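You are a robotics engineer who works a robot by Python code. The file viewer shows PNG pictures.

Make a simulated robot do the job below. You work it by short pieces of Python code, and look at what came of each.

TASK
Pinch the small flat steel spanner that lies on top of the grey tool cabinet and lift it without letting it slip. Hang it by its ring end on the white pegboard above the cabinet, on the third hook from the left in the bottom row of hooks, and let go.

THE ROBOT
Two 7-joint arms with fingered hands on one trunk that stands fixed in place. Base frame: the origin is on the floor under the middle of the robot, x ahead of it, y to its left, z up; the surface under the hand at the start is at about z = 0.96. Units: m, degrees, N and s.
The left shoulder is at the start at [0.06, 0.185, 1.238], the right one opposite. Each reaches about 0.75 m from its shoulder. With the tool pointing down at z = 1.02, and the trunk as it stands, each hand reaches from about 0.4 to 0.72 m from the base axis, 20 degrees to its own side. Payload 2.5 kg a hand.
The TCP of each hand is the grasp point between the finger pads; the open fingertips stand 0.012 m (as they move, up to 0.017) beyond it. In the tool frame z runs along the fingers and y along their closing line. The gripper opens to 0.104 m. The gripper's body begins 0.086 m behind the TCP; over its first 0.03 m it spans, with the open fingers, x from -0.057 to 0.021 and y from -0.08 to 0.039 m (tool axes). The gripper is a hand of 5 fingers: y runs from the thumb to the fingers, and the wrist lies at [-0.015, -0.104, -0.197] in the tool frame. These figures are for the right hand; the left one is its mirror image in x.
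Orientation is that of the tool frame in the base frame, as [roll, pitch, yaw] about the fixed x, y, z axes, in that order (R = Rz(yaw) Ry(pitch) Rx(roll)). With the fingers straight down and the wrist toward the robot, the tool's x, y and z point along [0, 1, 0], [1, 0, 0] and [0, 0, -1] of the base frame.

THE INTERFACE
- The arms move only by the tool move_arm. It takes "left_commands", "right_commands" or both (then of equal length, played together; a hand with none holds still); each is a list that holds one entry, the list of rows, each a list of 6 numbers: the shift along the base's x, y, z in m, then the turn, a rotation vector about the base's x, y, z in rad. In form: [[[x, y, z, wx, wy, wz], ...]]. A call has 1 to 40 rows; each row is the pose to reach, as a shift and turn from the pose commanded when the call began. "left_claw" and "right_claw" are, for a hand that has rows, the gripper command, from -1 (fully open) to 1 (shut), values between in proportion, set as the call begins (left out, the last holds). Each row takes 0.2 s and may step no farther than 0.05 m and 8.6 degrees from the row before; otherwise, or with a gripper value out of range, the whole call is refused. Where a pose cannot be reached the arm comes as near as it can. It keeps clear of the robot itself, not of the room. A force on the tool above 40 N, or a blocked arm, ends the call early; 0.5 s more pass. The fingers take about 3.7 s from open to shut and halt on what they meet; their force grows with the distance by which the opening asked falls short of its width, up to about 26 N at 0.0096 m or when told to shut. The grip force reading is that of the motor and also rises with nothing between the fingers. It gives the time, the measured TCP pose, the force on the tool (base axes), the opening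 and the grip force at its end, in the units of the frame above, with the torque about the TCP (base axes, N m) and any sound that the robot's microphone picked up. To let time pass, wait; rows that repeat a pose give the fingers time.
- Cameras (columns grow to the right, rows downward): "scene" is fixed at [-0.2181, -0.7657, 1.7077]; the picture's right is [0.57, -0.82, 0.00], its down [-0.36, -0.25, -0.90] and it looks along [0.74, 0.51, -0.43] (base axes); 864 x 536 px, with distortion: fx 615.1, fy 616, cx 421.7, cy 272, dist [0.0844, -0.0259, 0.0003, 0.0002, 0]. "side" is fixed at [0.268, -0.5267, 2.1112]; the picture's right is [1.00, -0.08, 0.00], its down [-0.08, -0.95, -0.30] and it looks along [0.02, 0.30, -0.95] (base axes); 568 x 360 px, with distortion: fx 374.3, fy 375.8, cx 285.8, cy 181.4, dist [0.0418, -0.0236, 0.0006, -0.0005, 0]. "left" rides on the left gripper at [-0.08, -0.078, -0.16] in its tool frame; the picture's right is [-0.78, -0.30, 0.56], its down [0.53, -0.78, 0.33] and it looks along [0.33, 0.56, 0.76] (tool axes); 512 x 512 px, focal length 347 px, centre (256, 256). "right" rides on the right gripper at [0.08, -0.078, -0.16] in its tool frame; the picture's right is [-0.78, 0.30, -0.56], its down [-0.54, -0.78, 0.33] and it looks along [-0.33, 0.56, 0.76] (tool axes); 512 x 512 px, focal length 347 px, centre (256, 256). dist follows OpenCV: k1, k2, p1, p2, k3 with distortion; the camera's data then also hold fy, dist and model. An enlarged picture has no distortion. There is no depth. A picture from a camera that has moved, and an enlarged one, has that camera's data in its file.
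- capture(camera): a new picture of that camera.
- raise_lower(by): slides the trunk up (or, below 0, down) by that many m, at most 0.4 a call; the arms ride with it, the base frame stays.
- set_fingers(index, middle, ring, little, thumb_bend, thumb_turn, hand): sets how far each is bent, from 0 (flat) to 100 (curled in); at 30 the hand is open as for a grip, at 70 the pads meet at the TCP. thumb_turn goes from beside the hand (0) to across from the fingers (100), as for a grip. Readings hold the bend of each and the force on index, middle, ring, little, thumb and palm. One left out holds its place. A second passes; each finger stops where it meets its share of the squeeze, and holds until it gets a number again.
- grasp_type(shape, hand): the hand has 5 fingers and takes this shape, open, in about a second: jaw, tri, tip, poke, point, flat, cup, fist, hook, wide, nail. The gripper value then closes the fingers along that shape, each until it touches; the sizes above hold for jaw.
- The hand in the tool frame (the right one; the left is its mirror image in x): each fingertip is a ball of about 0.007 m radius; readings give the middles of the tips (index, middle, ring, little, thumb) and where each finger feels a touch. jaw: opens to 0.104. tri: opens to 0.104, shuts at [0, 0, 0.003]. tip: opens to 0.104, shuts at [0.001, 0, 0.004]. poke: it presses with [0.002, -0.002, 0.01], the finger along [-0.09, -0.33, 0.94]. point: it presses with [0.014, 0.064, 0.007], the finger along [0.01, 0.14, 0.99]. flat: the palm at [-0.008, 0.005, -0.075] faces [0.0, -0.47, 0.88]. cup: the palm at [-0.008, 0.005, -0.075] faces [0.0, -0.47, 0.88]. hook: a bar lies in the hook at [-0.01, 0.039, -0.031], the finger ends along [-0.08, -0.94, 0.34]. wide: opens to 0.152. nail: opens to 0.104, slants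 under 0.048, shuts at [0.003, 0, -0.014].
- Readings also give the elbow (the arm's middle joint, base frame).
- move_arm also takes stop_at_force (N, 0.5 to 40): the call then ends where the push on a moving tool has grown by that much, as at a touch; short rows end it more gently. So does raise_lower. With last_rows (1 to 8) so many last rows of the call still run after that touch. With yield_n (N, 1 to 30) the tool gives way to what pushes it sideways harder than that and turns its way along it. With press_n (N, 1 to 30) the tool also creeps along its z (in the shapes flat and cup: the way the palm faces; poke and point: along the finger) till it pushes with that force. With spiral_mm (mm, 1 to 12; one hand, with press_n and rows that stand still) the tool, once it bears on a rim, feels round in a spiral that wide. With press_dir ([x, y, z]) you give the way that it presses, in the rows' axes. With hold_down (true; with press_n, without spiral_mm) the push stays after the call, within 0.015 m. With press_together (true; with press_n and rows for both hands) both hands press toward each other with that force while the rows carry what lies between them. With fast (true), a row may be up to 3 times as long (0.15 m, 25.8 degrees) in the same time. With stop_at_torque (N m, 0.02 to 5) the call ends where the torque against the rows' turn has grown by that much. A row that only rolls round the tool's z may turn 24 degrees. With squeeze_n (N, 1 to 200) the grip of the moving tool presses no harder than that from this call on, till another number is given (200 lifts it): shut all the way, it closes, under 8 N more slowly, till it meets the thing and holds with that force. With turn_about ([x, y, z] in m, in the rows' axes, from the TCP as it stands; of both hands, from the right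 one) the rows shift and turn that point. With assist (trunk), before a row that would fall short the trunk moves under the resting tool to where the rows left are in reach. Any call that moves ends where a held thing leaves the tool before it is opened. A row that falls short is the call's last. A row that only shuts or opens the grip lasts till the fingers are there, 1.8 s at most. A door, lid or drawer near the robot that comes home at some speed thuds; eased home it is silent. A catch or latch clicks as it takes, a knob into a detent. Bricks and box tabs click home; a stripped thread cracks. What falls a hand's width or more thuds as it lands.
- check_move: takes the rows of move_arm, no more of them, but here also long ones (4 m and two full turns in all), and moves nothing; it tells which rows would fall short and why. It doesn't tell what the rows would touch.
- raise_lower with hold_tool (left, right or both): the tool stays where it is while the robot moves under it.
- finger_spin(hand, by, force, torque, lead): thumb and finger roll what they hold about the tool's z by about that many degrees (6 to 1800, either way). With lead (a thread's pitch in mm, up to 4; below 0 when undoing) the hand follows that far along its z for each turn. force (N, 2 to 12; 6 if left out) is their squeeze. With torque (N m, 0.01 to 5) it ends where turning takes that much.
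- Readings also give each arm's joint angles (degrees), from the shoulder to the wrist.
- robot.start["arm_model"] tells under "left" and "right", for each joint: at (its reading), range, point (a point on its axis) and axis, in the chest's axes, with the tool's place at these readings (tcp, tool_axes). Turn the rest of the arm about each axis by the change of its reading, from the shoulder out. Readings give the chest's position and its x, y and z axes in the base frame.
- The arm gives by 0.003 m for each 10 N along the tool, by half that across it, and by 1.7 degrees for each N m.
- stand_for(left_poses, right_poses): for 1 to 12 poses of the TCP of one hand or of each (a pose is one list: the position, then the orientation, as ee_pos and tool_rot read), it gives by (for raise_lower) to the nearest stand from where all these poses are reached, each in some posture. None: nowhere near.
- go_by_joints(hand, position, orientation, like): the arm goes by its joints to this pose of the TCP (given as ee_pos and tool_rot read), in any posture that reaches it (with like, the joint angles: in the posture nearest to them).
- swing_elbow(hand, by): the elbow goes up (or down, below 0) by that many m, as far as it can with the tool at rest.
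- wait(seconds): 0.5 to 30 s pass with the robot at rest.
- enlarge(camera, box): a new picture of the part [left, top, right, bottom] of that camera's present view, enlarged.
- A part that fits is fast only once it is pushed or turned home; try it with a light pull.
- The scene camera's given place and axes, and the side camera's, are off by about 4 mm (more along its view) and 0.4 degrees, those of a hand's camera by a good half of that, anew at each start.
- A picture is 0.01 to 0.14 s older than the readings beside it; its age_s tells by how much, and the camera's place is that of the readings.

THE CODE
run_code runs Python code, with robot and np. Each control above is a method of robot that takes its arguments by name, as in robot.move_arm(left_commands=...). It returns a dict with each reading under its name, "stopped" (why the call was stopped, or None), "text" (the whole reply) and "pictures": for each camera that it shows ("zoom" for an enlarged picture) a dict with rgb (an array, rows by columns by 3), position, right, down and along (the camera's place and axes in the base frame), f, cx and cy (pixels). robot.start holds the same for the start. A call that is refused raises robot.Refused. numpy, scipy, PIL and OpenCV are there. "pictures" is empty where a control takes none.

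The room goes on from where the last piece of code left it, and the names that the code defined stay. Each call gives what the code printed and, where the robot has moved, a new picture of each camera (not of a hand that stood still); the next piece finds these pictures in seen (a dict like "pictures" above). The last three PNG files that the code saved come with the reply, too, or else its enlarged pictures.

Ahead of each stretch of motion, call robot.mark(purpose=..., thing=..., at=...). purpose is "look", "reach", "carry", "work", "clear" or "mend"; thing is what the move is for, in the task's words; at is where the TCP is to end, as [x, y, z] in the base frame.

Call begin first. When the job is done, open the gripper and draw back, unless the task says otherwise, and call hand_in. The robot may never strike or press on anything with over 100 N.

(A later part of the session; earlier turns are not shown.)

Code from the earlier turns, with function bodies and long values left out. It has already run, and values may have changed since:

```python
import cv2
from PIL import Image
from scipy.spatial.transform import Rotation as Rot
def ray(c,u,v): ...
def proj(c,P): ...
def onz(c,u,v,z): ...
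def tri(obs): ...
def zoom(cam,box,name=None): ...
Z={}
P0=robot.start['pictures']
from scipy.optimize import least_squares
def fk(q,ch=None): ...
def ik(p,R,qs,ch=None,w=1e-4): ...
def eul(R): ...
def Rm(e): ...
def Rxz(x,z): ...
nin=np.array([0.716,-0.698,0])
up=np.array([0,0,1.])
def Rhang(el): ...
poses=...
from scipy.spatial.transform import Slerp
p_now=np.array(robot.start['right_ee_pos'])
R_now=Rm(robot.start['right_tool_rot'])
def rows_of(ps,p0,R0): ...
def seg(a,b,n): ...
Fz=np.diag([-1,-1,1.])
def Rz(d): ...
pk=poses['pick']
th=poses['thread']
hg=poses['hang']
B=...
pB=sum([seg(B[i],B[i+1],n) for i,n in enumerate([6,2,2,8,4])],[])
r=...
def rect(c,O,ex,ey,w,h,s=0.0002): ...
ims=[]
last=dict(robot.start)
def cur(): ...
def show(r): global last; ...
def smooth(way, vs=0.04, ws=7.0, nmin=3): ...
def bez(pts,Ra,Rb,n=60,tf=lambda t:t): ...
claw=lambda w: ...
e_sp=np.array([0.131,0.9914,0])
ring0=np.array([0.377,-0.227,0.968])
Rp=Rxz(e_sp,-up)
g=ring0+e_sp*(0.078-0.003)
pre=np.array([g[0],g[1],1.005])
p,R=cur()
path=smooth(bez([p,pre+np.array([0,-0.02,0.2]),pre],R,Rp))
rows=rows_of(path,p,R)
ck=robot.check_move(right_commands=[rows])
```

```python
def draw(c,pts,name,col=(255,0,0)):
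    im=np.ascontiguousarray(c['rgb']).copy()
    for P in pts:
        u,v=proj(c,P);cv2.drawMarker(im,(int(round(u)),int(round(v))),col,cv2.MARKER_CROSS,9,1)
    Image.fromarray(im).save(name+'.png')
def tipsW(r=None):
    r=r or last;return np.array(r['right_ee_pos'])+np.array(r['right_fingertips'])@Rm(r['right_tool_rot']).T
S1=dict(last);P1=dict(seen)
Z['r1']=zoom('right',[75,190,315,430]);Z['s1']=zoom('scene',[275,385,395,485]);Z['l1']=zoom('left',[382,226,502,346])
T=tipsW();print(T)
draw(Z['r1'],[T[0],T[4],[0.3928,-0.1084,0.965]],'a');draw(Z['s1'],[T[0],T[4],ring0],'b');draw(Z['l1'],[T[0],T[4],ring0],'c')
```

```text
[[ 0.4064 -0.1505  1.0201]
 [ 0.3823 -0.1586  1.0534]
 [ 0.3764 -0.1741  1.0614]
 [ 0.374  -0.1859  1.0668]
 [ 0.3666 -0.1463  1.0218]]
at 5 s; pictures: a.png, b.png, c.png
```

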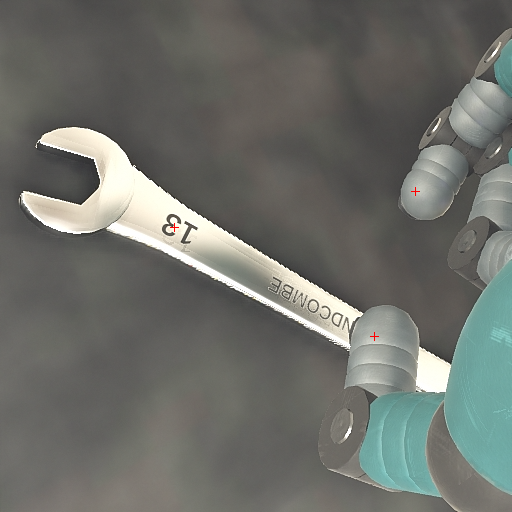

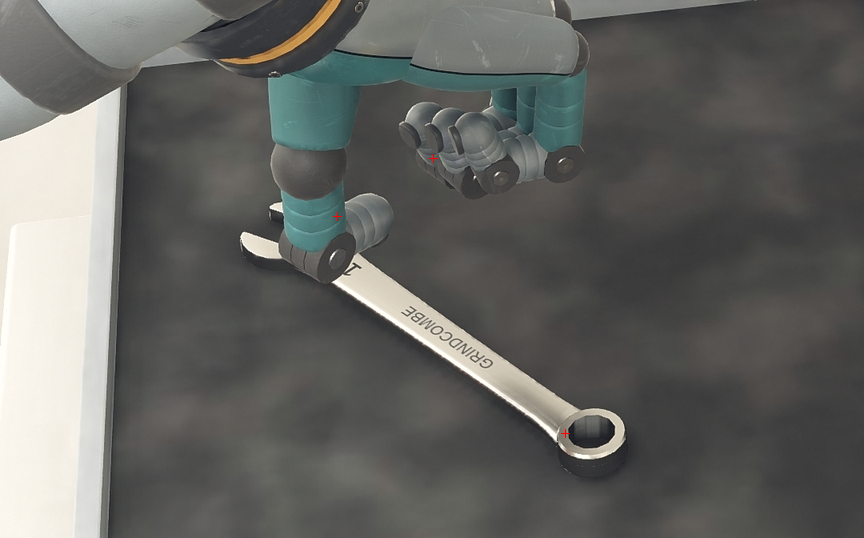

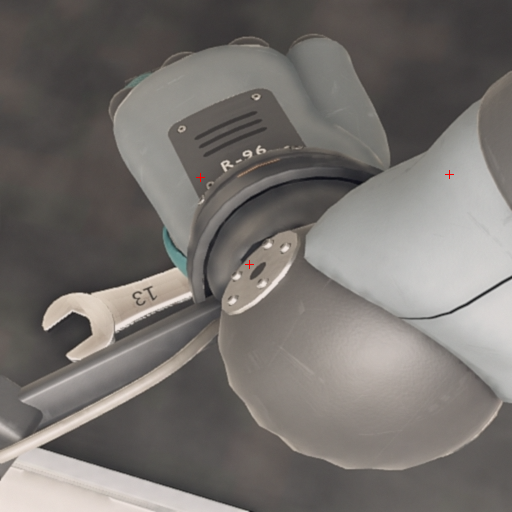

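```python
rows=[[0.0008*min(1,t*2),-0.0005*min(1,t*2),-0.047*t,0,0,0] for t in (0.25,0.6,0.87,1.0)]
r=robot.move_arm(right_commands=[rows]);print(r['right_ee_pos'],r['right_ft_force'])
show(robot.move_arm(right_commands=[[[0]*6]*5],press_n=3))
Z['r2']=zoom('right',[165,215,335,385],'a');Z['s2']=zoom('scene',[275,395,395,495],'b')
```

```text
[0.3859, -0.1524, 0.9581] [0.0, 0.0, -0.4]
stopped: None
  time 7.9
  right_ee_pos [0.3868, -0.1509, 0.9536]
  right_tool_rot [-180.0, 0.2, 82.6]
  right_ft_force [-1.2, -0.4, 0.3]
  right_mean force [0.15, 0.1, 0.36]
  right_wrist_torque [-0.01, -0.01, -0.01]
  right_opening 0.0268
  right_gripper_force 0.0
  right_shape nail
  right_bend [71.0, 93.0, 95.0, 96.0, 50.0, 100.0]
  right_finger forces [1.2, 0.0, 0.0, 0.1, 0.1, 0.0]
  right_fingertips [[0.0023, 0.0194, -0.014], [-0.009, -0.0035, -0.0473], [-0.0251, -0.0073, -0.0552], [-0.0372, -0.0082, -0.0606], [0.0013, -0.0206, -0.0157]]
  right_touch [[0.0066, 0.0165, -0.0069], None, None, None, None]
  right_joint angles [-63.5, 141.8, 35.2, 135.2, 36.2, -63.3, 122.8]
  right_elbow [0.2625, -0.342, 1.3196]
  right joints allow a turn about the tool's z of [10.0, -130.0]
  trunk travel left (down, up) [-0.793, 0.057]
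  chest position [0.004, -0.0023, 1.2388]
  chest axes [[1.0, 0.0, -0.0025], [0.0, 1.0, 0.0012], [0.0025, -0.0012, 1.0]]
at 8 s; pictures: scene, right, side, a.png, b.png
```

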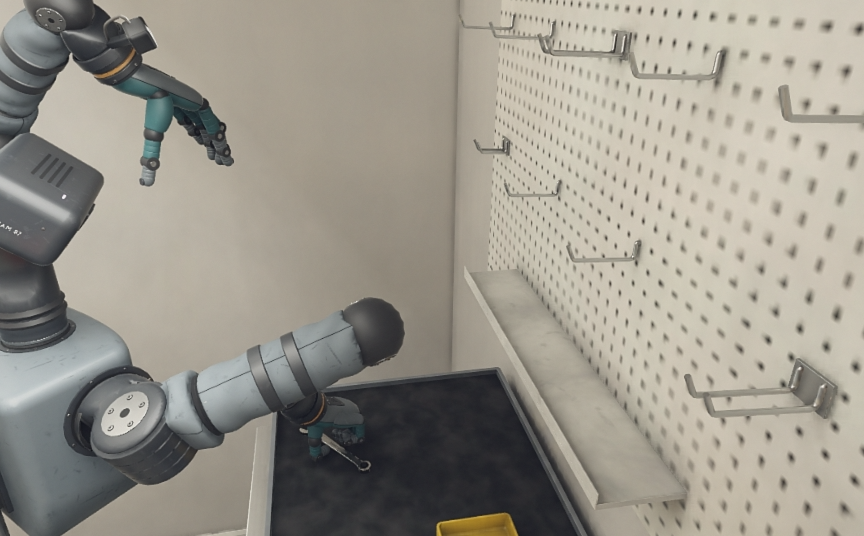

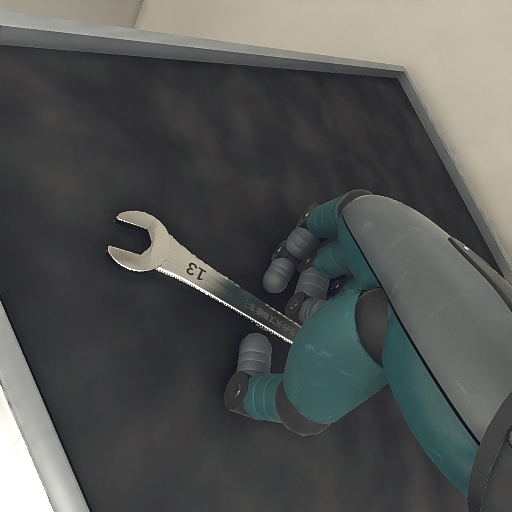

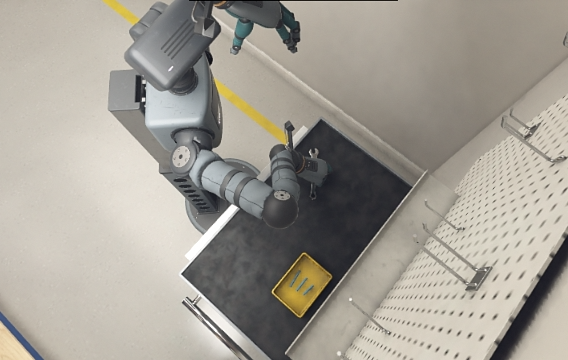

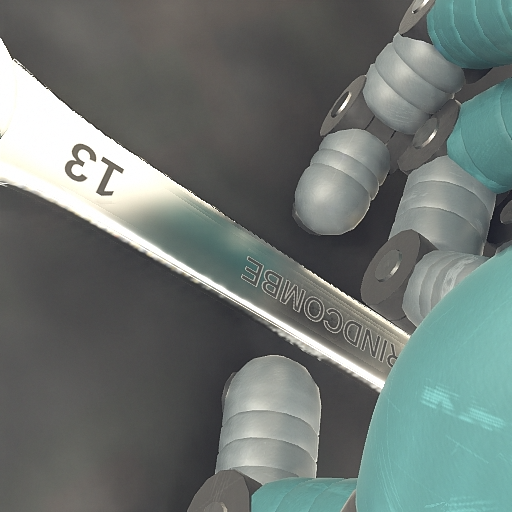

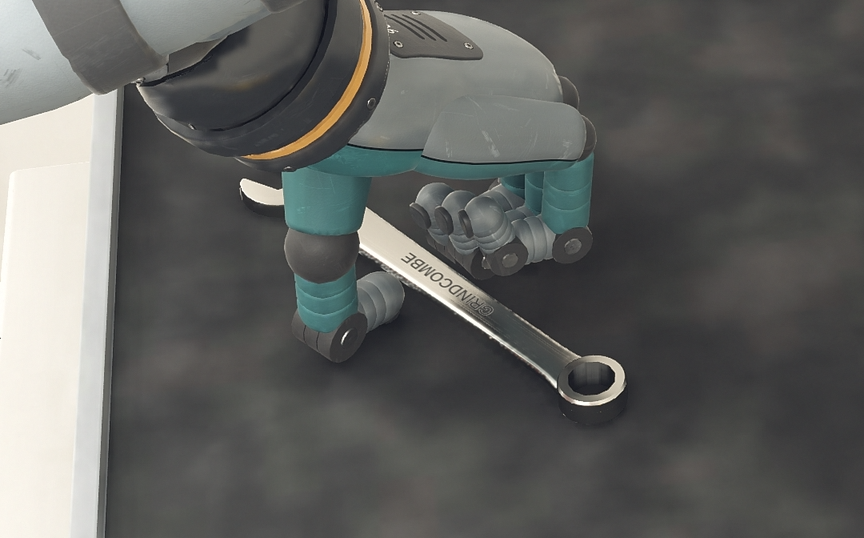

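```python
r=robot.move_arm(right_commands=[[[0]*6]*3],press_n=3);print(r['right_ee_pos'],r['right_ft_force'],r['right_finger forces'],r.get('right_touch'))
show(robot.move_arm(right_commands=[[[0]*6]*3],press_n=3,right_claw=1,squeeze_n=6))
Z['r3']=zoom('right',[165,215,335,385],'a');Z['s3']=zoom('scene',[275,395,395,495],'b')
```

```text
[0.3866, -0.1509, 0.9532] [1.2, -0.3, 2.4] [3.2, 0.1, 0.0, 0.1, 0.0, 0.0] [[0.0048, 0.0156, -0.0065], None, None, None, None]
stopped: None
  time 10.7
  right_ee_pos [0.3854, -0.1518, 0.9532]
  right_tool_rot [-179.8, 0.1, 82.7]
  right_ft_force [-0.8, -0.4, 4.5]
  right_mean force [-0.06, -0.05, 2.87]
  right_wrist_torque [0.05, -0.02, 0.03]
  right_opening 0.0085
  right_gripper_force 5.2
  right_shape nail
  right_bend [74.0, 97.0, 99.0, 100.0, 50.0, 100.0]
  right_finger forces [6.2, 0.0, 0.1, 0.0, 6.9, 0.0]
  right_fingertips [[0.0025, 0.0101, -0.0136], [-0.0091, -0.0037, -0.0543], [-0.0257, -0.0074, -0.0621], [-0.036, -0.008, -0.0671], [0.0028, -0.012, -0.0165]]
  right_touch [[0.0028, 0.0056, -0.0109], None, None, None, [0.0027, -0.0078, -0.0106]]
  right_joint angles [-63.5, 141.8, 35.2, 135.2, 36.2, -63.2, 122.7]
  right_elbow [0.2625, -0.342, 1.3196]
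  right joints allow a turn about the tool's z of [10.0, -130.0]
  trunk travel left (down, up) [-0.793, 0.057]
  chest position [0.0021, -0.0017, 1.2383]
  chest axes [[1.0, 0.0, -0.002], [0.0, 1.0, 0.0011], [0.002, -0.0011, 1.0]]
at 11 s; pictures: scene, right, side, a.png, b.png
```

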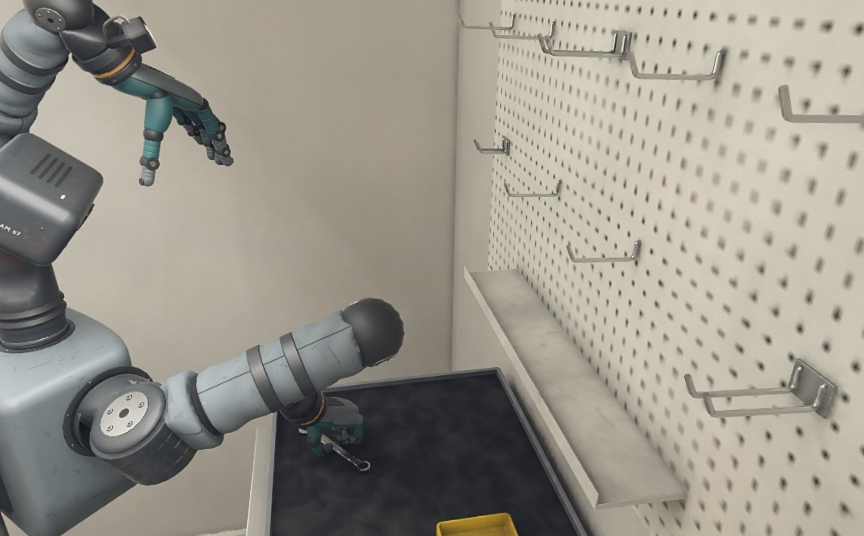

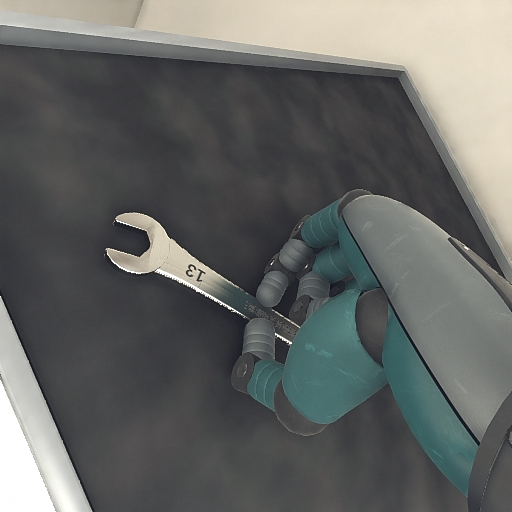

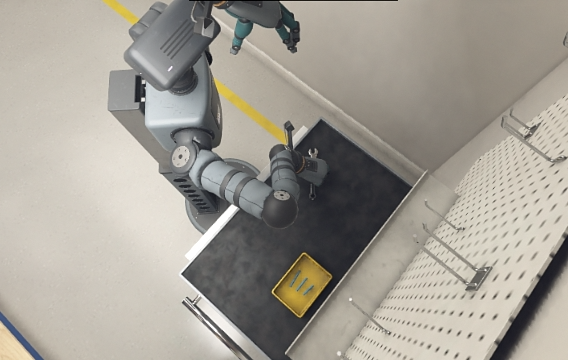

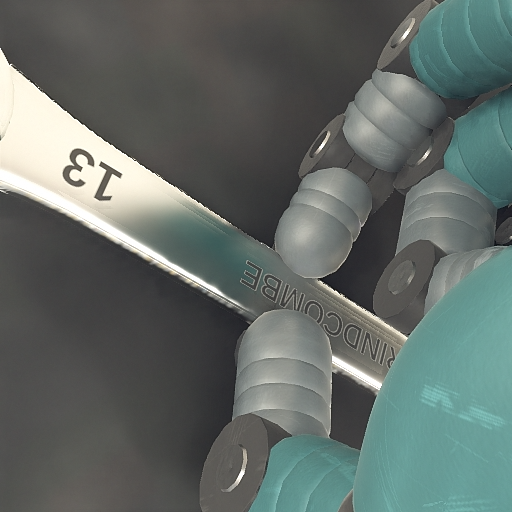

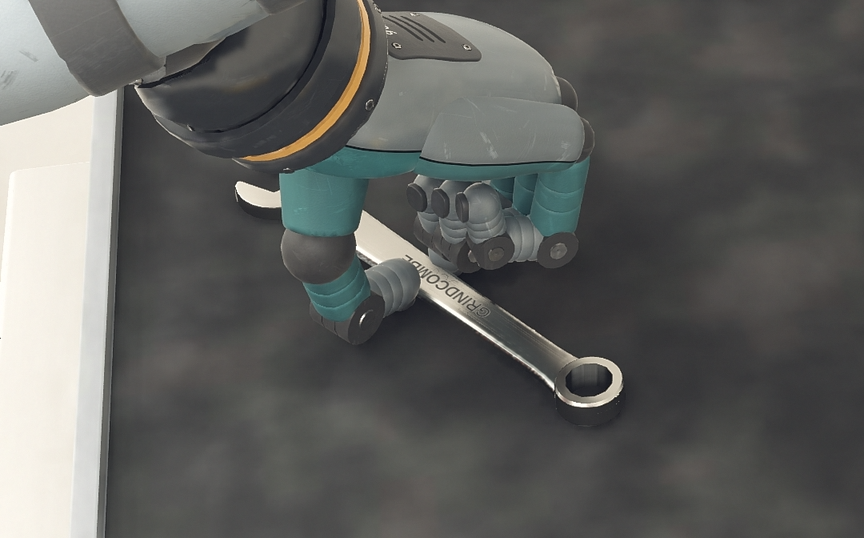

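```python
S3=dict(last)
robot.mark(purpose='carry',thing='small flat steel spanner',at=[0.3854,-0.1518,0.985])
show(robot.move_arm(right_commands=[[[0,0,z,0,0,0] for z in (0.004,0.010,0.018,0.026,0.032)]]))
Z['r4']=zoom('right',[75,190,315,430],'a');Z['s4']=zoom('scene',[275,385,395,485],'b')
```

```text
stopped: None
  time 12.0
  right_ee_pos [0.3854, -0.1532, 0.9832]
  right_tool_rot [-179.8, 0.1, 82.7]
  right_ft_force [0.5, -0.3, -0.2]
  right_wrist_torque [-0.05, 0.02, -0.01]
  right_opening 0.0083
  right_gripper_force 5.2
  right_shape nail
  right_bend [74.0, 99.0, 100.0, 100.0, 50.0, 100.0]
  right_finger forces [4.6, 0.0, 0.1, 0.0, 6.1, 0.0]
  right_fingertips [[0.0025, 0.0101, -0.0136], [-0.0089, -0.0034, -0.0557], [-0.0251, -0.0057, -0.063], [-0.0369, -0.0063, -0.069], [0.0029, -0.0129, -0.0152]]
  right_touch [[0.002, 0.005, -0.0113], None, None, None, [0.0032, -0.0077, -0.01]]
  right_joint angles [-56.2, 140.3, 36.1, 137.9, 43.4, -62.5, 118.8]
  right_elbow [0.248, -0.3487, 1.3457]
  right joints allow a turn about the tool's z of [20.0, -140.0]
  trunk travel left (down, up) [-0.793, 0.057]
  chest position [0.0031, -0.0017, 1.2379]
  chest axes [[1.0, 0.0, -0.0025], [0.0, 1.0, 0.0013], [0.0025, -0.0013, 1.0]]
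at 12 s; pictures: scene, right, side, a.png, b.png
```

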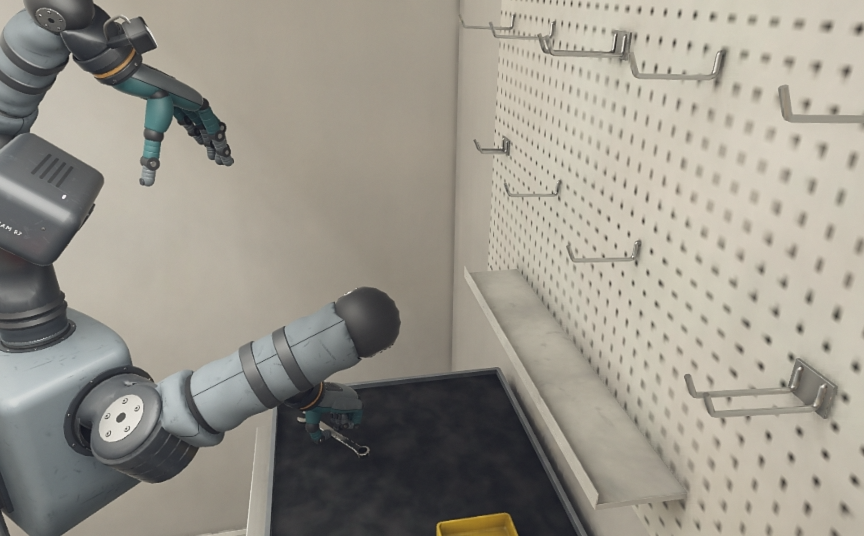

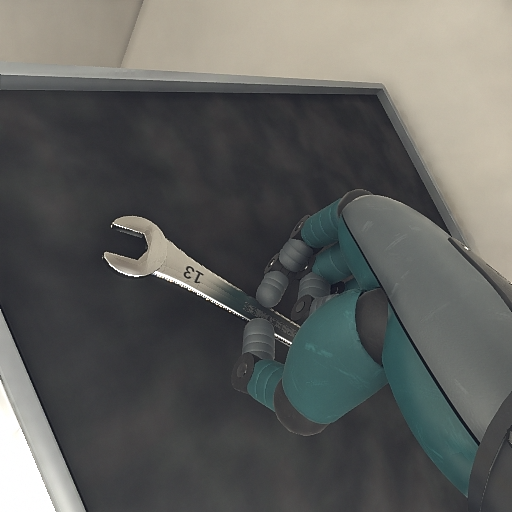

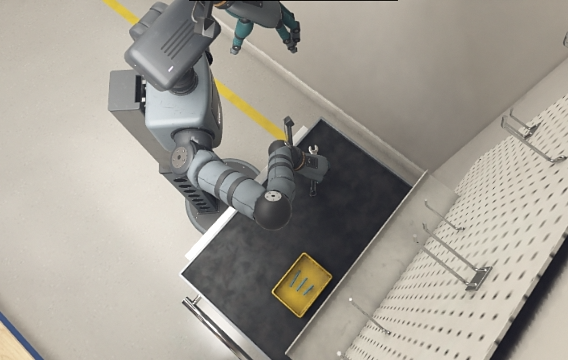

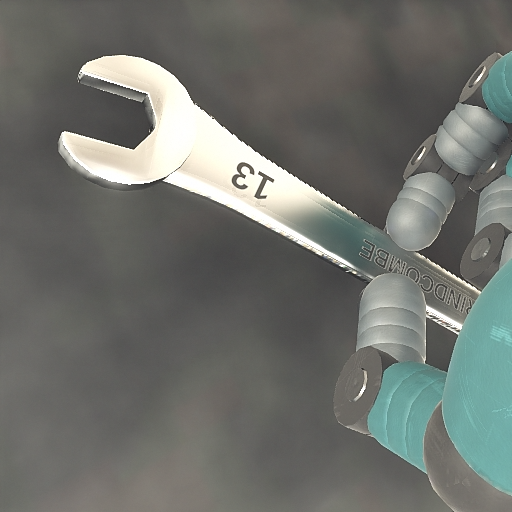

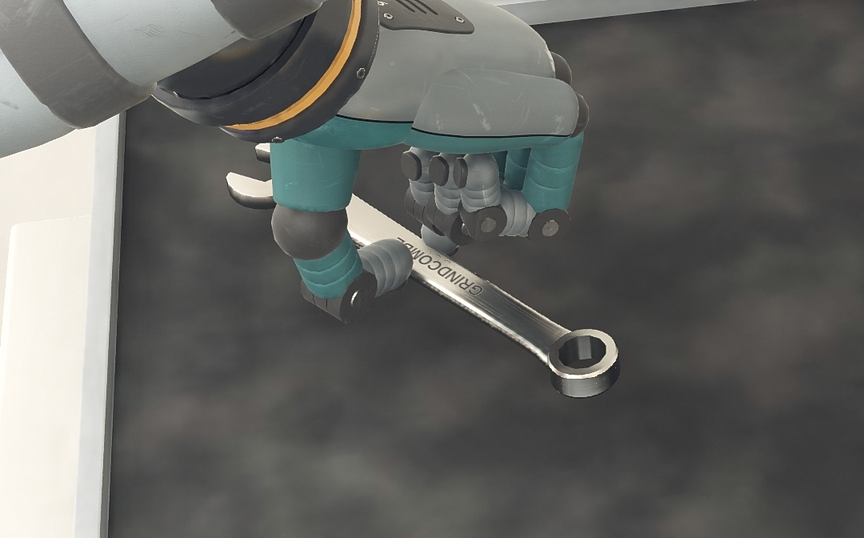

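```python
S4=dict(last)
Z['h2_side']=zoom('side',[400,185,495,245],'a')
Z['t3_side']=zoom('side',[402,215,502,297],'b')
Z['t3_scene']=zoom('scene',[520,5,664,95],'c')
```

```text
at 12 s; pictures: a.png, b.png, c.png
```

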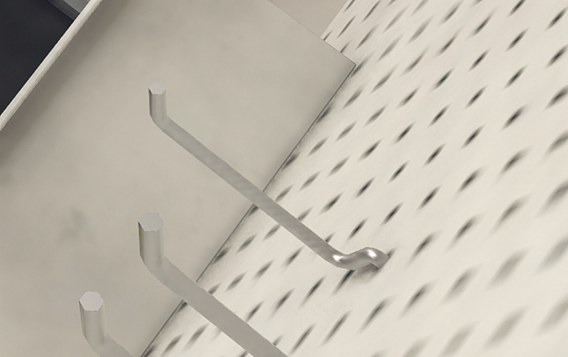

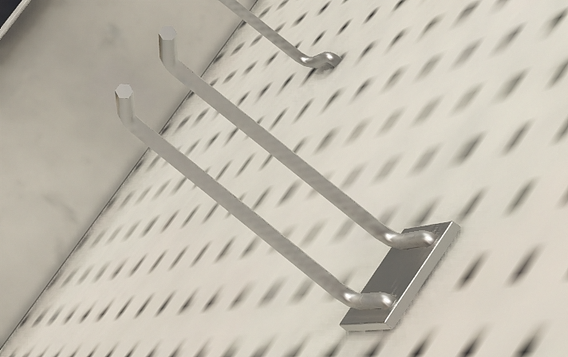

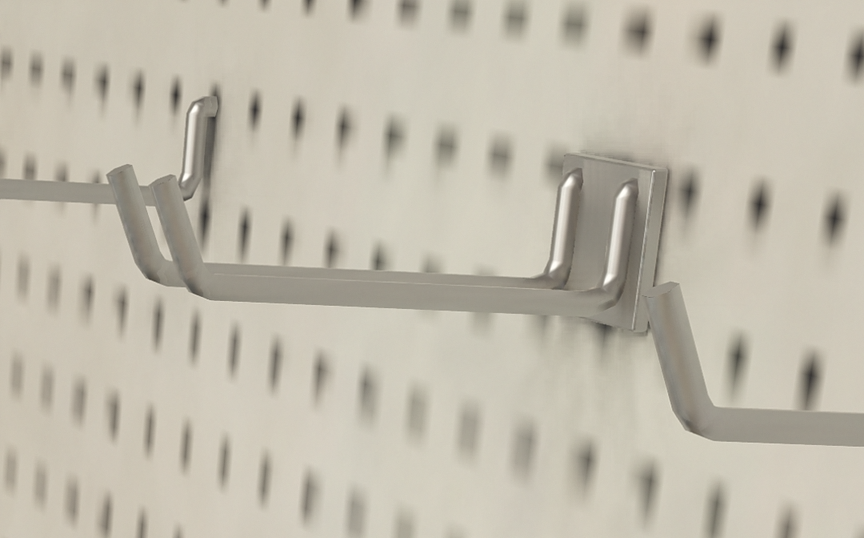

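```python
CAMS=['scene','side','right','left']
def corr(c,x):
    c=dict(c);M=np.c_[c['right'],c['down'],c['along']]
    c['position']=c['position']+M@x[:3];M=M@Rot.from_rotvec(x[3:]).as_matrix()
    c['right'],c['down'],c['along']=M.T;return c
OBS={
'ring':[('scene',Z['sp_scene'],591.5,377.5),('left',Z['sp_left'],443.5,178.5),('right',Z['sp_right'],418,377),('side',Z['sp_side'],283.5,293.5)],
'13':[('scene',Z['sp_scene'],346,212),('left',Z['sp_left'],144,297),('right',Z['sp_right'],155.5,197.5),('right',Z['r1'],180,229)],
'jawV':[('scene',Z['sp_scene'],297,180),('left',Z['sp_left'],88,320),('right',Z['sp_right'],98,159),('right',Z['r1'],100,187)],
'txt':[('scene',Z['sp_scene'],447,284),('left',Z['sp_left'],268,250),('right',Z['sp_right'],270,278),('side',Z['sp_side'],286.5,192)],
'h2tip':[('scene',Z['h2_scene'],347,357),('right',Z['h_right'],170.5,227),('side',Z['h2_side'],157,90)],
'h2bend':[('scene',Z['h2_scene'],376,425),('right',Z['h_right'],127,270),('side',Z['h2_side'],158,121)],
'h2root':[('scene',Z['h2_scene'],660,348),('right',Z['h_right'],374,222),('side',Z['h2_side'],382,260)],
'h3tip':[('scene',Z['h_scene'],190,208),('side',Z['h_side'],146,125.5)],
'h3root':[('scene',Z['h_scene'],662,185),('side',Z['h_side'],346,297)],
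't3a':[('scene',Z['t3_scene'],119,169),('side',Z['t3_side'],167,33)],
't3b':[('scene',Z['t3_scene'],163,180),('side',Z['t3_side'],124,91)],
'h1a':[('scene',Z['h2_scene'],174,111),('right',Z['h1_right'],240.5,8)],
'h1b':[('scene',Z['h2_scene'],193,127),('right',Z['h1_right'],254.5,40)],
'thumb':[('scene',Z['s1'],368,218),('right',Z['r1'],384,337)],
'index':[('right',Z['r1'],427,192)],
}
KN={'thumb':(tipsW(S1)[4],[.0015]*3),'index':(tipsW(S1)[0],[.0015]*3),'txt':(np.array([0.3855,-0.160,0.966]),[.0012,.01,.001])}
names=list(OBS)
X0=[KN[n][0] if n in KN else tri([o[1:] for o in OBS[n]])[0] for n in names]
SIG={'scene':[.003,.003,.005]+[.005]*3,'side':[.003,.003,.005]+[.005]*3,'right':[.0016,.0016,.003]+[.003]*3,'left':[.0016,.0016,.003]+[.003]*3}
def fba(x):
    cs=dict(zip(CAMS,x[:24].reshape(4,6)));X=dict(zip(names,x[24:].reshape(-1,3)));res=[]
    for n in names:
        for cam,c,u,v in OBS[n]:
            res+=list((proj(corr(c,cs[cam]),X[n])-[u,v])/(c['f']*(0.0004 if cam in('scene','side') else 0.0015 if c is not Z['r1'] else 0.004)))
    for n,(p,s) in KN.items(): res+=list((X[n]-p)/s)
    res+=[(X['h2tip'][2]-X['h3tip'][2])/.0005,(X['h2root'][2]-X['h3root'][2])/.0005]
    for k in CAMS: res+=list(cs[k]/SIG[k])
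    return np.array(res)
sol=least_squares(fba,np.r_[np.zeros(24),np.ravel(X0)],x_scale=.003)
CS=dict(zip(CAMS,sol.x[:24].reshape(4,6)));XL=dict(zip(names,sol.x[24:].reshape(-1,3)))
sd_=np.sqrt(np.diag(np.linalg.inv(sol.jac.T@sol.jac)))[24:].reshape(-1,3)
print(sol.cost,np.abs(sol.fun).max());print(CS)
for n,s_ in zip(names,sd_): print(n,XL[n],s_)
for a,b in(('h3tip','h3root'),('h2tip','h2root'),('h3root','h2root')):
    d=XL[b]-XL[a];print(a,b,d,np.degrees(np.arctan2(d[1],d[0])),np.linalg.norm(d))
d=XL['h3root']-XL['h3tip'];d[2]=0;nin=d/np.linalg.norm(d);lat=np.cross(up,nin);tipH=XL['h3tip']
def onplane(c,u,v,O,n):
    p,d=ray(c,u,v);return p+d*((O-p)@n)/(d@n)
HB=np.c_[nin,lat,up]
c=corr(Z['h_scene'],CS['scene'])
for uv in[(190,208),(219,290),(224,305),(300,290),(300,319),(580,285),(580,313),(662,185)]:
    print(uv,(onplane(c,*uv,tipH,lat)-tipH)@HB)
```

```text
6.1972356485657825 1.254629977458442
{'scene': array([-0.0038,  0.0006,  0.0032,  0.    , -0.0049,  0.0016]), 'side': array([-0.0005,  0.0021, -0.0039, -0.0021, -0.0008, -0.0015]), 'right': array([-0.0016, -0.0004,  0.0001,  0.0002, -0.0002, -0.0011]), 'left': array([ 0.0001, -0.0001,  0.0006,  0.0003,  0.    , -0.    ])}
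ring [ 0.3766 -0.226   0.9695] [0.0009 0.0011 0.0012]
13 [ 0.3923 -0.1081  0.9663] [0.001  0.0011 0.0013]
jawV [ 0.3946 -0.0838  0.9665] [0.001  0.0011 0.0014]
txt [ 0.3853 -0.1589  0.9662] [0.0008 0.0012 0.0009]
h2tip [ 0.5382 -0.3755  1.4411] [0.0014 0.0011 0.0013]
h2bend [ 0.544  -0.3815  1.4228] [0.0014 0.0011 0.0013]
h2root [ 0.5972 -0.4331  1.4386] [0.0015 0.0012 0.0013]
h3tip [ 0.3772 -0.5378  1.4412] [0.0012 0.0012 0.0013]
h3root [ 0.4357 -0.5958  1.4387] [0.0013 0.0014 0.0014]
t3a [ 0.4492 -0.4508  1.6452] [0.0015 0.0013 0.0015]
t3b [ 0.4338 -0.4665  1.6451] [0.0015 0.0013 0.0015]
h1a [ 0.7441 -0.2039  1.4386] [0.0031 0.0015 0.0015]
h1b [ 0.7286 -0.2199  1.4387] [0.0029 0.0015 0.0015]
thumb [ 0.3669 -0.1471  1.0215] [0.0008 0.001  0.001 ]
index [ 0.4067 -0.1513  1.0208] [0.001  0.0011 0.0013]
h3tip h3root [ 0.0584 -0.058  -0.0025] -44.78218404915739 0.08232473013385255
h2tip h2root [ 0.059  -0.0576 -0.0025] -44.285868313526706 0.08248724567469069
h3root h2root [ 0.1615  0.1627 -0.0001] 45.204892101545994 0.22926783794135439
(190, 208) [-0.0001  0.      0.0001]
(219, 290) [ 0.0065  0.     -0.015 ]
(224, 305) [ 0.0076  0.     -0.0178]
(300, 290) [ 0.0206  0.     -0.0162]
(300, 319) [ 0.0213  0.     -0.0215]
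(580, 285) [ 0.0704  0.     -0.0195]
(580, 313) [ 0.0711 -0.     -0.0247]
(662, 185) [ 0.0823 -0.     -0.0024]
at 12 s; pictures: none, as the robot has not moved
```

```python
cc=lambda cam,c: corr(c,CS[cam])
print('shelf lip',tri([(cc('scene',P0['scene']),599,493),(cc('side',P0['side']),286,353)]),tri([(cc('scene',P0['scene']),465,267),(cc('side',P0['side']),426,170),(cc('right',P0['right']),222,153)]))
ringT=np.array([-0.075,-0.001,-0.0115])
def RB(el): return Rhang(el)@Fz
def ringpose(a,h,el,l=0):
    R=RB(el);return (tipH+a*nin+h*up+l*lat-R@ringT,R)
p,R=cur()
pre=ringpose(-0.028,0.022,56)
print(pre[0],eul(pre[1]))
carry=smooth(bez([p,p+np.array([-0.02,-0.03,0.2]),pre[0]-nin*0.13-up*0.03,pre[0]],R,pre[1],tf=lambda t:(t-0.1)/0.85),vs=0.028,ws=5)
thr=[ringpose(*a) for a in[(-0.005,0.012,56),(0.003,-0.007,52),(0.008,-0.017,35),(0.02,-0.019,15),(0.035,-0.024,2)]]
ck=robot.check_move(right_commands=[rows_of(carry+thr,p,R)]);print(len(carry),ck['text'])
q=np.array(last['right_joint angles'])
for pp,RR in carry+thr:
    q,e=ik(pp,RR,q,w=1e-2);J=fk(q)[2]
    print(pp.round(3),'ring',((pp+RR@ringT-tipH)@HB).round(3),'elbow',((J[3]-tipH)@HB).round(2),q.round(0),round(e,3))
```

```text
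shelf lip (array([ 0.2596, -0.6375,  1.2421]), array([0.0011, 0.0011])) (array([ 0.6353, -0.2547,  1.2404]), array([0.002 , 0.0014, 0.0013]))
[ 0.3185 -0.4781  1.4117] [180.      34.     135.2178]
24 every row is in reach
right fingertips at the last pose, as now bent (base frame): [[0.406, -0.55, 1.34], [0.368, -0.53, 1.354], [0.361, -0.527, 1.37], [0.357, -0.524, 1.382], [0.39, -0.565, 1.34]]
[ 0.385 -0.154  0.991] ring [-0.22   0.217 -0.439] elbow [-0.23  0.04 -0.09] [-55. 139.  36. 138.  45. -61. 117.] 0.0
[ 0.383 -0.157  1.006] ring [-0.219  0.214 -0.424] elbow [-0.23  0.03 -0.08] [-51. 138.  36. 139.  48. -61. 114.] 0.0
[ 0.379 -0.163  1.028] ring [-0.218  0.207 -0.402] elbow [-0.24  0.01 -0.07] [-45. 136.  35. 140.  54. -60. 110.] 0.0
[ 0.374 -0.17   1.053] ring [-0.215  0.199 -0.376] elbow [-0.25 -0.02 -0.06] [-38. 132.  35. 142.  60. -60. 103.] 0.0
[ 0.368 -0.179  1.078] ring [-0.211  0.191 -0.349] elbow [-0.26 -0.04 -0.06] [-30. 129.  34. 143.  66. -61.  94.] 0.0
[ 0.362 -0.19   1.102] ring [-0.206  0.182 -0.323] elbow [-0.27 -0.07 -0.06] [-23. 125.  34. 144.  73. -62.  84.] 0.0
[ 0.355 -0.201  1.125] ring [-0.201  0.171 -0.298] elbow [-0.27 -0.1  -0.07] [-16. 120.  33. 144.  79. -65.  74.] 0.0
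[ 0.348 -0.213  1.148] ring [-0.196  0.16  -0.273] elbow [-0.28 -0.12 -0.08] [ -9. 115.  34. 143.  85. -69.  64.] 0.0
[ 0.341 -0.226  1.17 ] ring [-0.19   0.148 -0.249] elbow [-0.28 -0.13 -0.1 ] [ -3. 111.  35. 142.  90. -74.  55.] 0.0
[ 0.334 -0.24   1.192] ring [-0.184  0.136 -0.225] elbow [-0.28 -0.15 -0.12] [  2. 106.  36. 140.  94. -80.  47.] 0.0
[ 0.326 -0.255  1.213] ring [-0.178  0.123 -0.202] elbow [-0.28 -0.15 -0.13] [  6. 103.  38. 137.  97. -85.  39.] 0.0
[ 0.319 -0.27   1.234] ring [-0.171  0.11  -0.179] elbow [-0.28 -0.16 -0.14] [ 10. 100.  40. 134. 100. -90.  31.] 0.0
[ 0.312 -0.287  1.254] ring [-0.164  0.096 -0.156] elbow [-0.28 -0.16 -0.15] [ 13.  99.  42. 130. 102. -94.  24.] 0.0
[ 0.306 -0.303  1.274] ring [-0.156  0.083 -0.134] elbow [-0.29 -0.16 -0.15] [ 15.  98.  44. 125. 104. -98.  16.] 0.0
[ 0.3   -0.321  1.293] ring [-0.147  0.07  -0.113] elbow [-0.29 -0.16 -0.15] [  17.   98.   45.  120.  105. -101.    9.] 0.0
[ 0.295 -0.339  1.312] ring [-0.138  0.056 -0.092] elbow [-0.29 -0.16 -0.15] [  18.   98.   46.  115.  106. -103.    1.] 0.0
[ 0.291 -0.359  1.331] ring [-0.127  0.043 -0.071] elbow [-0.29 -0.17 -0.14] [  19.   99.   47.  109.  106. -105.   -7.] 0.0
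[ 0.288 -0.379  1.348] ring [-0.115  0.031 -0.051] elbow [-0.29 -0.17 -0.14] [  19.  101.   48.  103.  106. -106.  -15.] 0.0
[ 0.287 -0.399  1.365] ring [-0.102  0.02  -0.032] elbow [-0.3  -0.17 -0.13] [  18.  103.   48.   95.  107. -107.  -25.] 0.0
[ 0.289 -0.421  1.381] ring [-0.086  0.011 -0.014] elbow [-0.3  -0.16 -0.12] [  17.  105.   49.   87.  107. -107.  -35.] 0.0
[ 0.295 -0.443  1.395] ring [-0.067  0.004  0.003] elbow [-0.3  -0.16 -0.1 ] [  14.  108.   49.   79.  108. -106.  -45.] 0.0
[ 0.305 -0.461  1.405] ring [-0.049  0.002  0.015] elbow [-0.31 -0.15 -0.09] [  11.  111.   49.   71.  109. -105.  -55.] 0.0
[ 0.313 -0.473  1.41 ] ring [-0.035  0.     0.02 ] elbow [-0.31 -0.15 -0.08] [   8.  113.   49.   65.  110. -104.  -60.] 0.0
[ 0.319 -0.478  1.412] ring [-0.028 -0.     0.022] elbow [-0.31 -0.14 -0.08] [   7.  114.   49.   62.  110. -103.  -61.] 0.0
[ 0.335 -0.494  1.402] ring [-0.005 -0.     0.012] elbow [-0.3  -0.14 -0.08] [   3.  114.   49.   58.  110. -101.  -66.] 0.0
[ 0.343 -0.503  1.379] ring [ 0.003 -0.    -0.007] elbow [-0.29 -0.15 -0.11] [  7. 107.  48.  68. 105. -98. -65.] 0.0
[ 0.36  -0.519  1.356] ring [ 0.008  0.    -0.017] elbow [-0.28 -0.16 -0.19] [ 11.  89.  54.  89.  87. -92. -68.] 0.0
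[ 0.386 -0.545  1.347] ring [ 0.02  -0.    -0.019] elbow [-0.27 -0.15 -0.26] [ 10.  73.  57. 100.  75. -79. -83.] 0.0
[ 0.409 -0.568  1.342] ring [ 0.035 -0.    -0.024] elbow [-0.28 -0.13 -0.3 ] [ 10.  65.  55. 100.  72. -66. -97.] 0.0
at 12 s; pictures: scene, side
```

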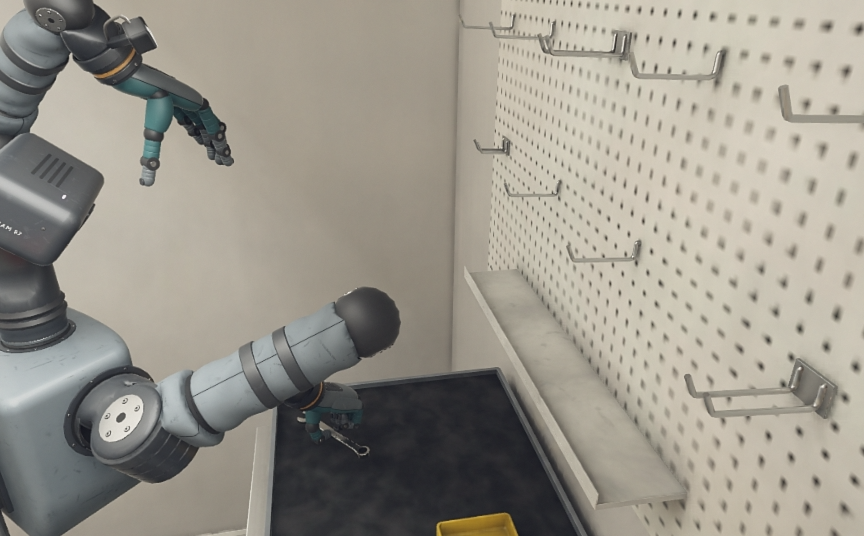

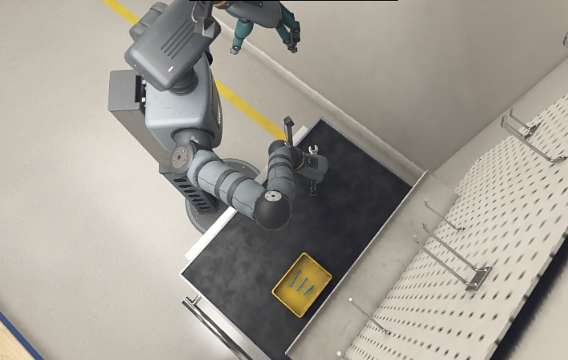

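```python
carry=smooth(bez([p,p+np.array([0.015,-0.07,0.19]),pre[0]-nin*0.10-up*0.03,pre[0]],R,pre[1],tf=lambda t:(t-0.08)/0.88),vs=0.026,ws=4.5)
ck=robot.check_move(right_commands=[rows_of(carry+thr,p,R)]);print(len(carry),ck['text'])
if 'every row' in ck['text']:
    robot.mark(purpose='carry',thing='small flat steel spanner to the third hook from the left in the bottom row',at=[float(v) for v in pre[0]])
    show(robot.move_arm(right_commands=[rows_of(carry,p,R)]))
    Z['r5']=zoom('right',[75,190,315,430],'a');Z['s5']=zoom('scene',[465,190,609,280],'b');Z['d5']=zoom('side',[295,255,390,315],'c')
```

```text
25 every row is in reach
right fingertips at the last pose, as now bent (base frame): [[0.406, -0.55, 1.34], [0.368, -0.53, 1.354], [0.361, -0.527, 1.37], [0.357, -0.524, 1.382], [0.39, -0.565, 1.34]]
stopped: None
  time 18.0
  right_ee_pos [0.3191, -0.477, 1.4127]
  right_tool_rot [179.6, 34.0, 135.1]
  right_ft_force [0.0, 0.4, -0.4]
  right_wrist_torque [-0.03, 0.0, -0.02]
  right_opening 0.0066
  right_gripper_force 6.2
  right_shape nail
  right_bend [76.0, 100.0, 100.0, 100.0, 50.0, 100.0]
  right_finger forces [5.7, 0.0, 0.1, 0.0, 5.1, 0.1]
  right_fingertips [[0.0034, 0.0084, -0.0147], [-0.0085, -0.0035, -0.0588], [-0.0253, -0.0049, -0.0638], [-0.0363, -0.0051, -0.0703], [0.0033, -0.0135, -0.0142]]
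  right_touch [[0.0041, 0.0028, -0.0116], None, None, None, [0.003, -0.009, -0.0075]]
  right_joint angles [13.5, 116.8, 37.4, 63.2, 116.5, -99.8, -62.1]
  right_elbow [0.0411, -0.4202, 1.3712]
  right joints allow a turn about the tool's z of [180.0, -30.0]
  trunk travel left (down, up) [-0.793, 0.057]
  chest position [0.0019, -0.0029, 1.2381]
  chest axes [[1.0, 0.0, -0.0016], [0.0, 1.0, 0.0026], [0.0016, -0.0026, 1.0]]
at 18 s; pictures: scene, right, side, a.png, b.png, c.png
```

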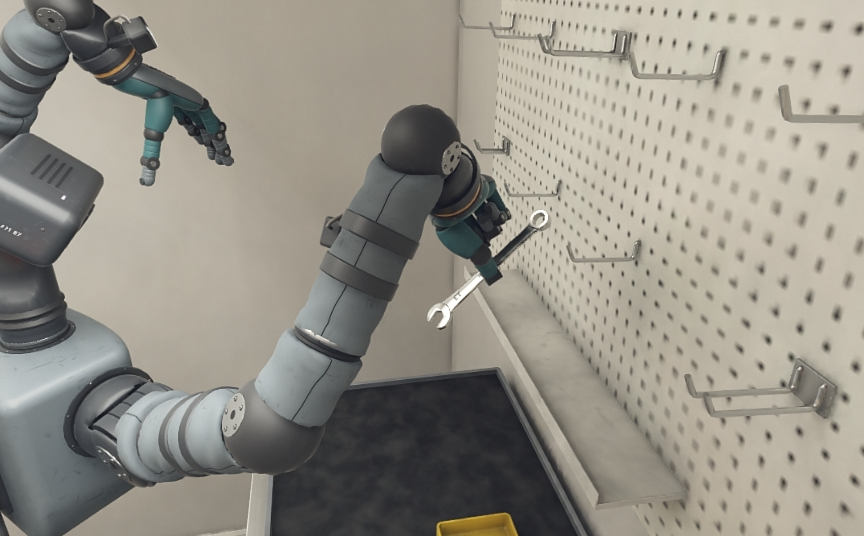

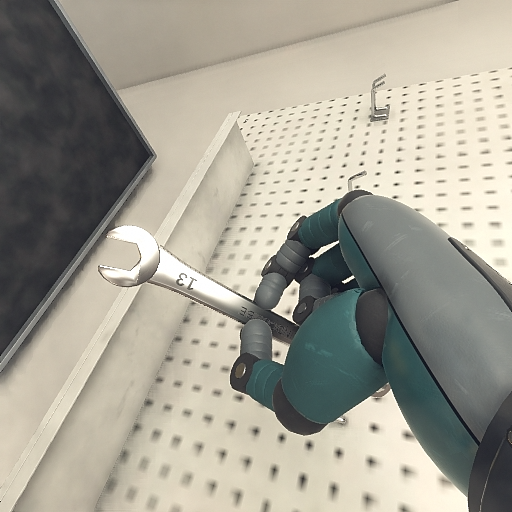

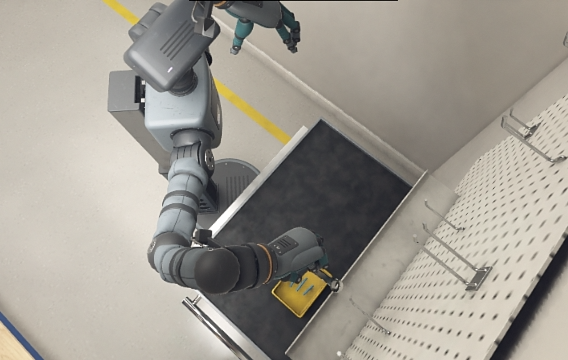

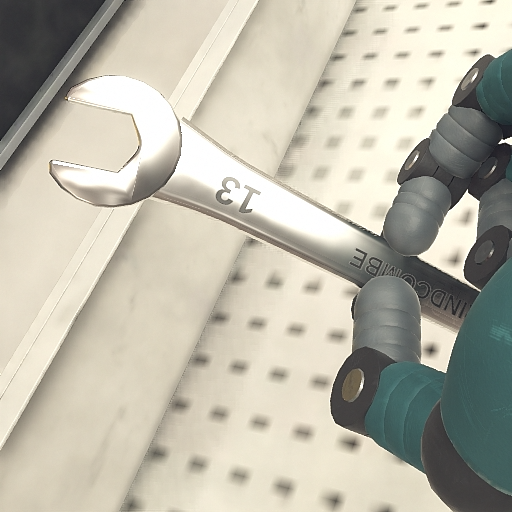

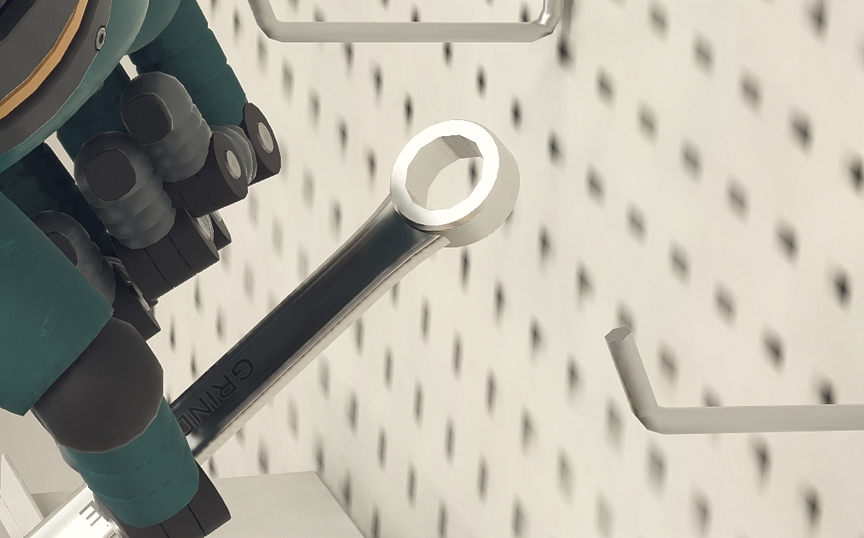

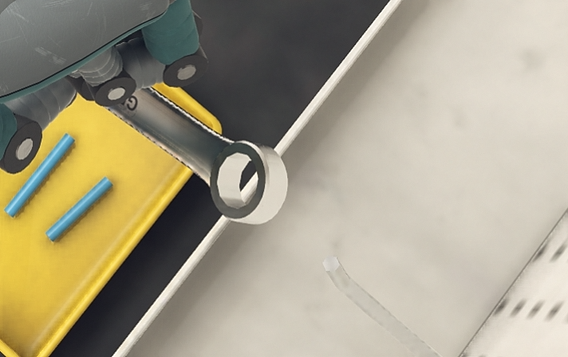

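```python
S5=dict(last)
Z['s5b']=zoom('scene',[385,262,505,337],'b')
O_=XL['ring'].copy();O_[2]=0.965
ex=XL['13']-XL['ring'];ex[2]=0;RM=Rxz(ex,-up)
c=cc('right',Z['r1'])
M={k:(onz(c,u,v,z)-O_)@RM for k,(u,v,z) in {'13':(180,229,.9663),'jA':(40,141,.9663),'jB':(21,191,.9663),'iA':(95,158,.9663),'iB':(82,206,.9663),'E':(277,286,.9662)}.items()}
print(M)
def ringfit(edge,pts,x0,Rg):
    def f(x):
        Rs=Rot.from_rotvec(x[3:6]).as_matrix()@Rg;res=[]
        for c,face,rad,uvs in edge:
            Cc=x[:3]+Rs[:,2]*face*0.0043
            for uv in uvs:
                res.append((np.linalg.norm(onplane(c,*uv,Cc,Rs[:,2])-Cc)-rad)/0.0003)
        for c,m,uv,sg in pts: res+=list((proj(c,x[:3]+Rs@m)-uv)/sg)
        return np.array(res)
    s=least_squares(f,np.r_[x0,0,0,0],x_scale=[.001]*3+[.02]*3)
    return s.x[:3],Rot.from_rotvec(s.x[3:6]).as_matrix()@Rg,s.fun
p,R=cur()
cs_,cd_,cr_=cc('scene',Z['s5']),cc('side',Z['d5']),cc('right',Z['r5'])
top=np.array([0,0,-0.0043])
pts=[(cs_,top,(445,173),1.5),(cd_,top,(238,179.5),1.5),(cs_,-top,(465.5,192),3),(cd_,-top,(261,184),2)]+[(cr_,M[k],uv,3) for k,uv in {'13':(238,197),'jA':(66,97),'jB':(50,163),'iA':(131,113),'iB':(117,171),'E':(359,259)}.items()]
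rc,Rs,res=ringfit([],pts,p+R@ringT,R)
print(res.round(1));print('ring in tool',(rc-p)@R,'rot in tool',np.degrees(Rot.from_matrix(R.T@Rs).as_rotvec()))
print('ring rel tip',(rc-tipH)@HB,'axes in hook frame\n',(HB.T@Rs).T)
print('tip',tri([(cs_,619,334),(cd_,331,264)]),tipH)
def circ(rc,Rs): return [rc+Rs@np.array([r*np.cos(a),r*np.sin(a),z]) for r,z in((.0102,-.0043),(.0102,.0043),(.0069,-.0043)) for a in np.arange(12)*np.pi/6]
draw(cs_,circ(rc,Rs)+[tipH],'a');draw(cd_,circ(rc,Rs)+[tipH],'c')
```

```text
{'13': array([ 0.1189, -0.    , -0.0013]), 'jA': array([ 0.1621,  0.0018, -0.0013]), 'jB': array([ 0.1589, -0.0122, -0.0013]), 'iA': array([ 0.1483,  0.0054, -0.0013]), 'iB': array([ 0.1444, -0.0079, -0.0013]), 'E': array([ 0.0857, -0.0003, -0.0012])}
[-1.6  2.5 -0.1 -0.7 -1.4  2.3 -1.5 -1.   2.3  0.1  1.4  1.1  0.4  0.6  2.3  1.   2.4  2.2  3.   0.5]
ring in tool [-0.0744 -0.0027 -0.0219] rot in tool [-23.5404  -8.0603  -2.8358]
ring rel tip [-0.0347 -0.0007  0.0312] axes in hook frame
 [[-0.7381 -0.017  -0.6744]
 [-0.2856  0.9135  0.2896]
 [ 0.6112  0.4064 -0.6792]]
tip (array([ 0.3771, -0.5379,  1.4414]), array([0., 0.])) [ 0.3772 -0.5378  1.4412]
at 18 s; pictures: b.png, a.png, c.png
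```

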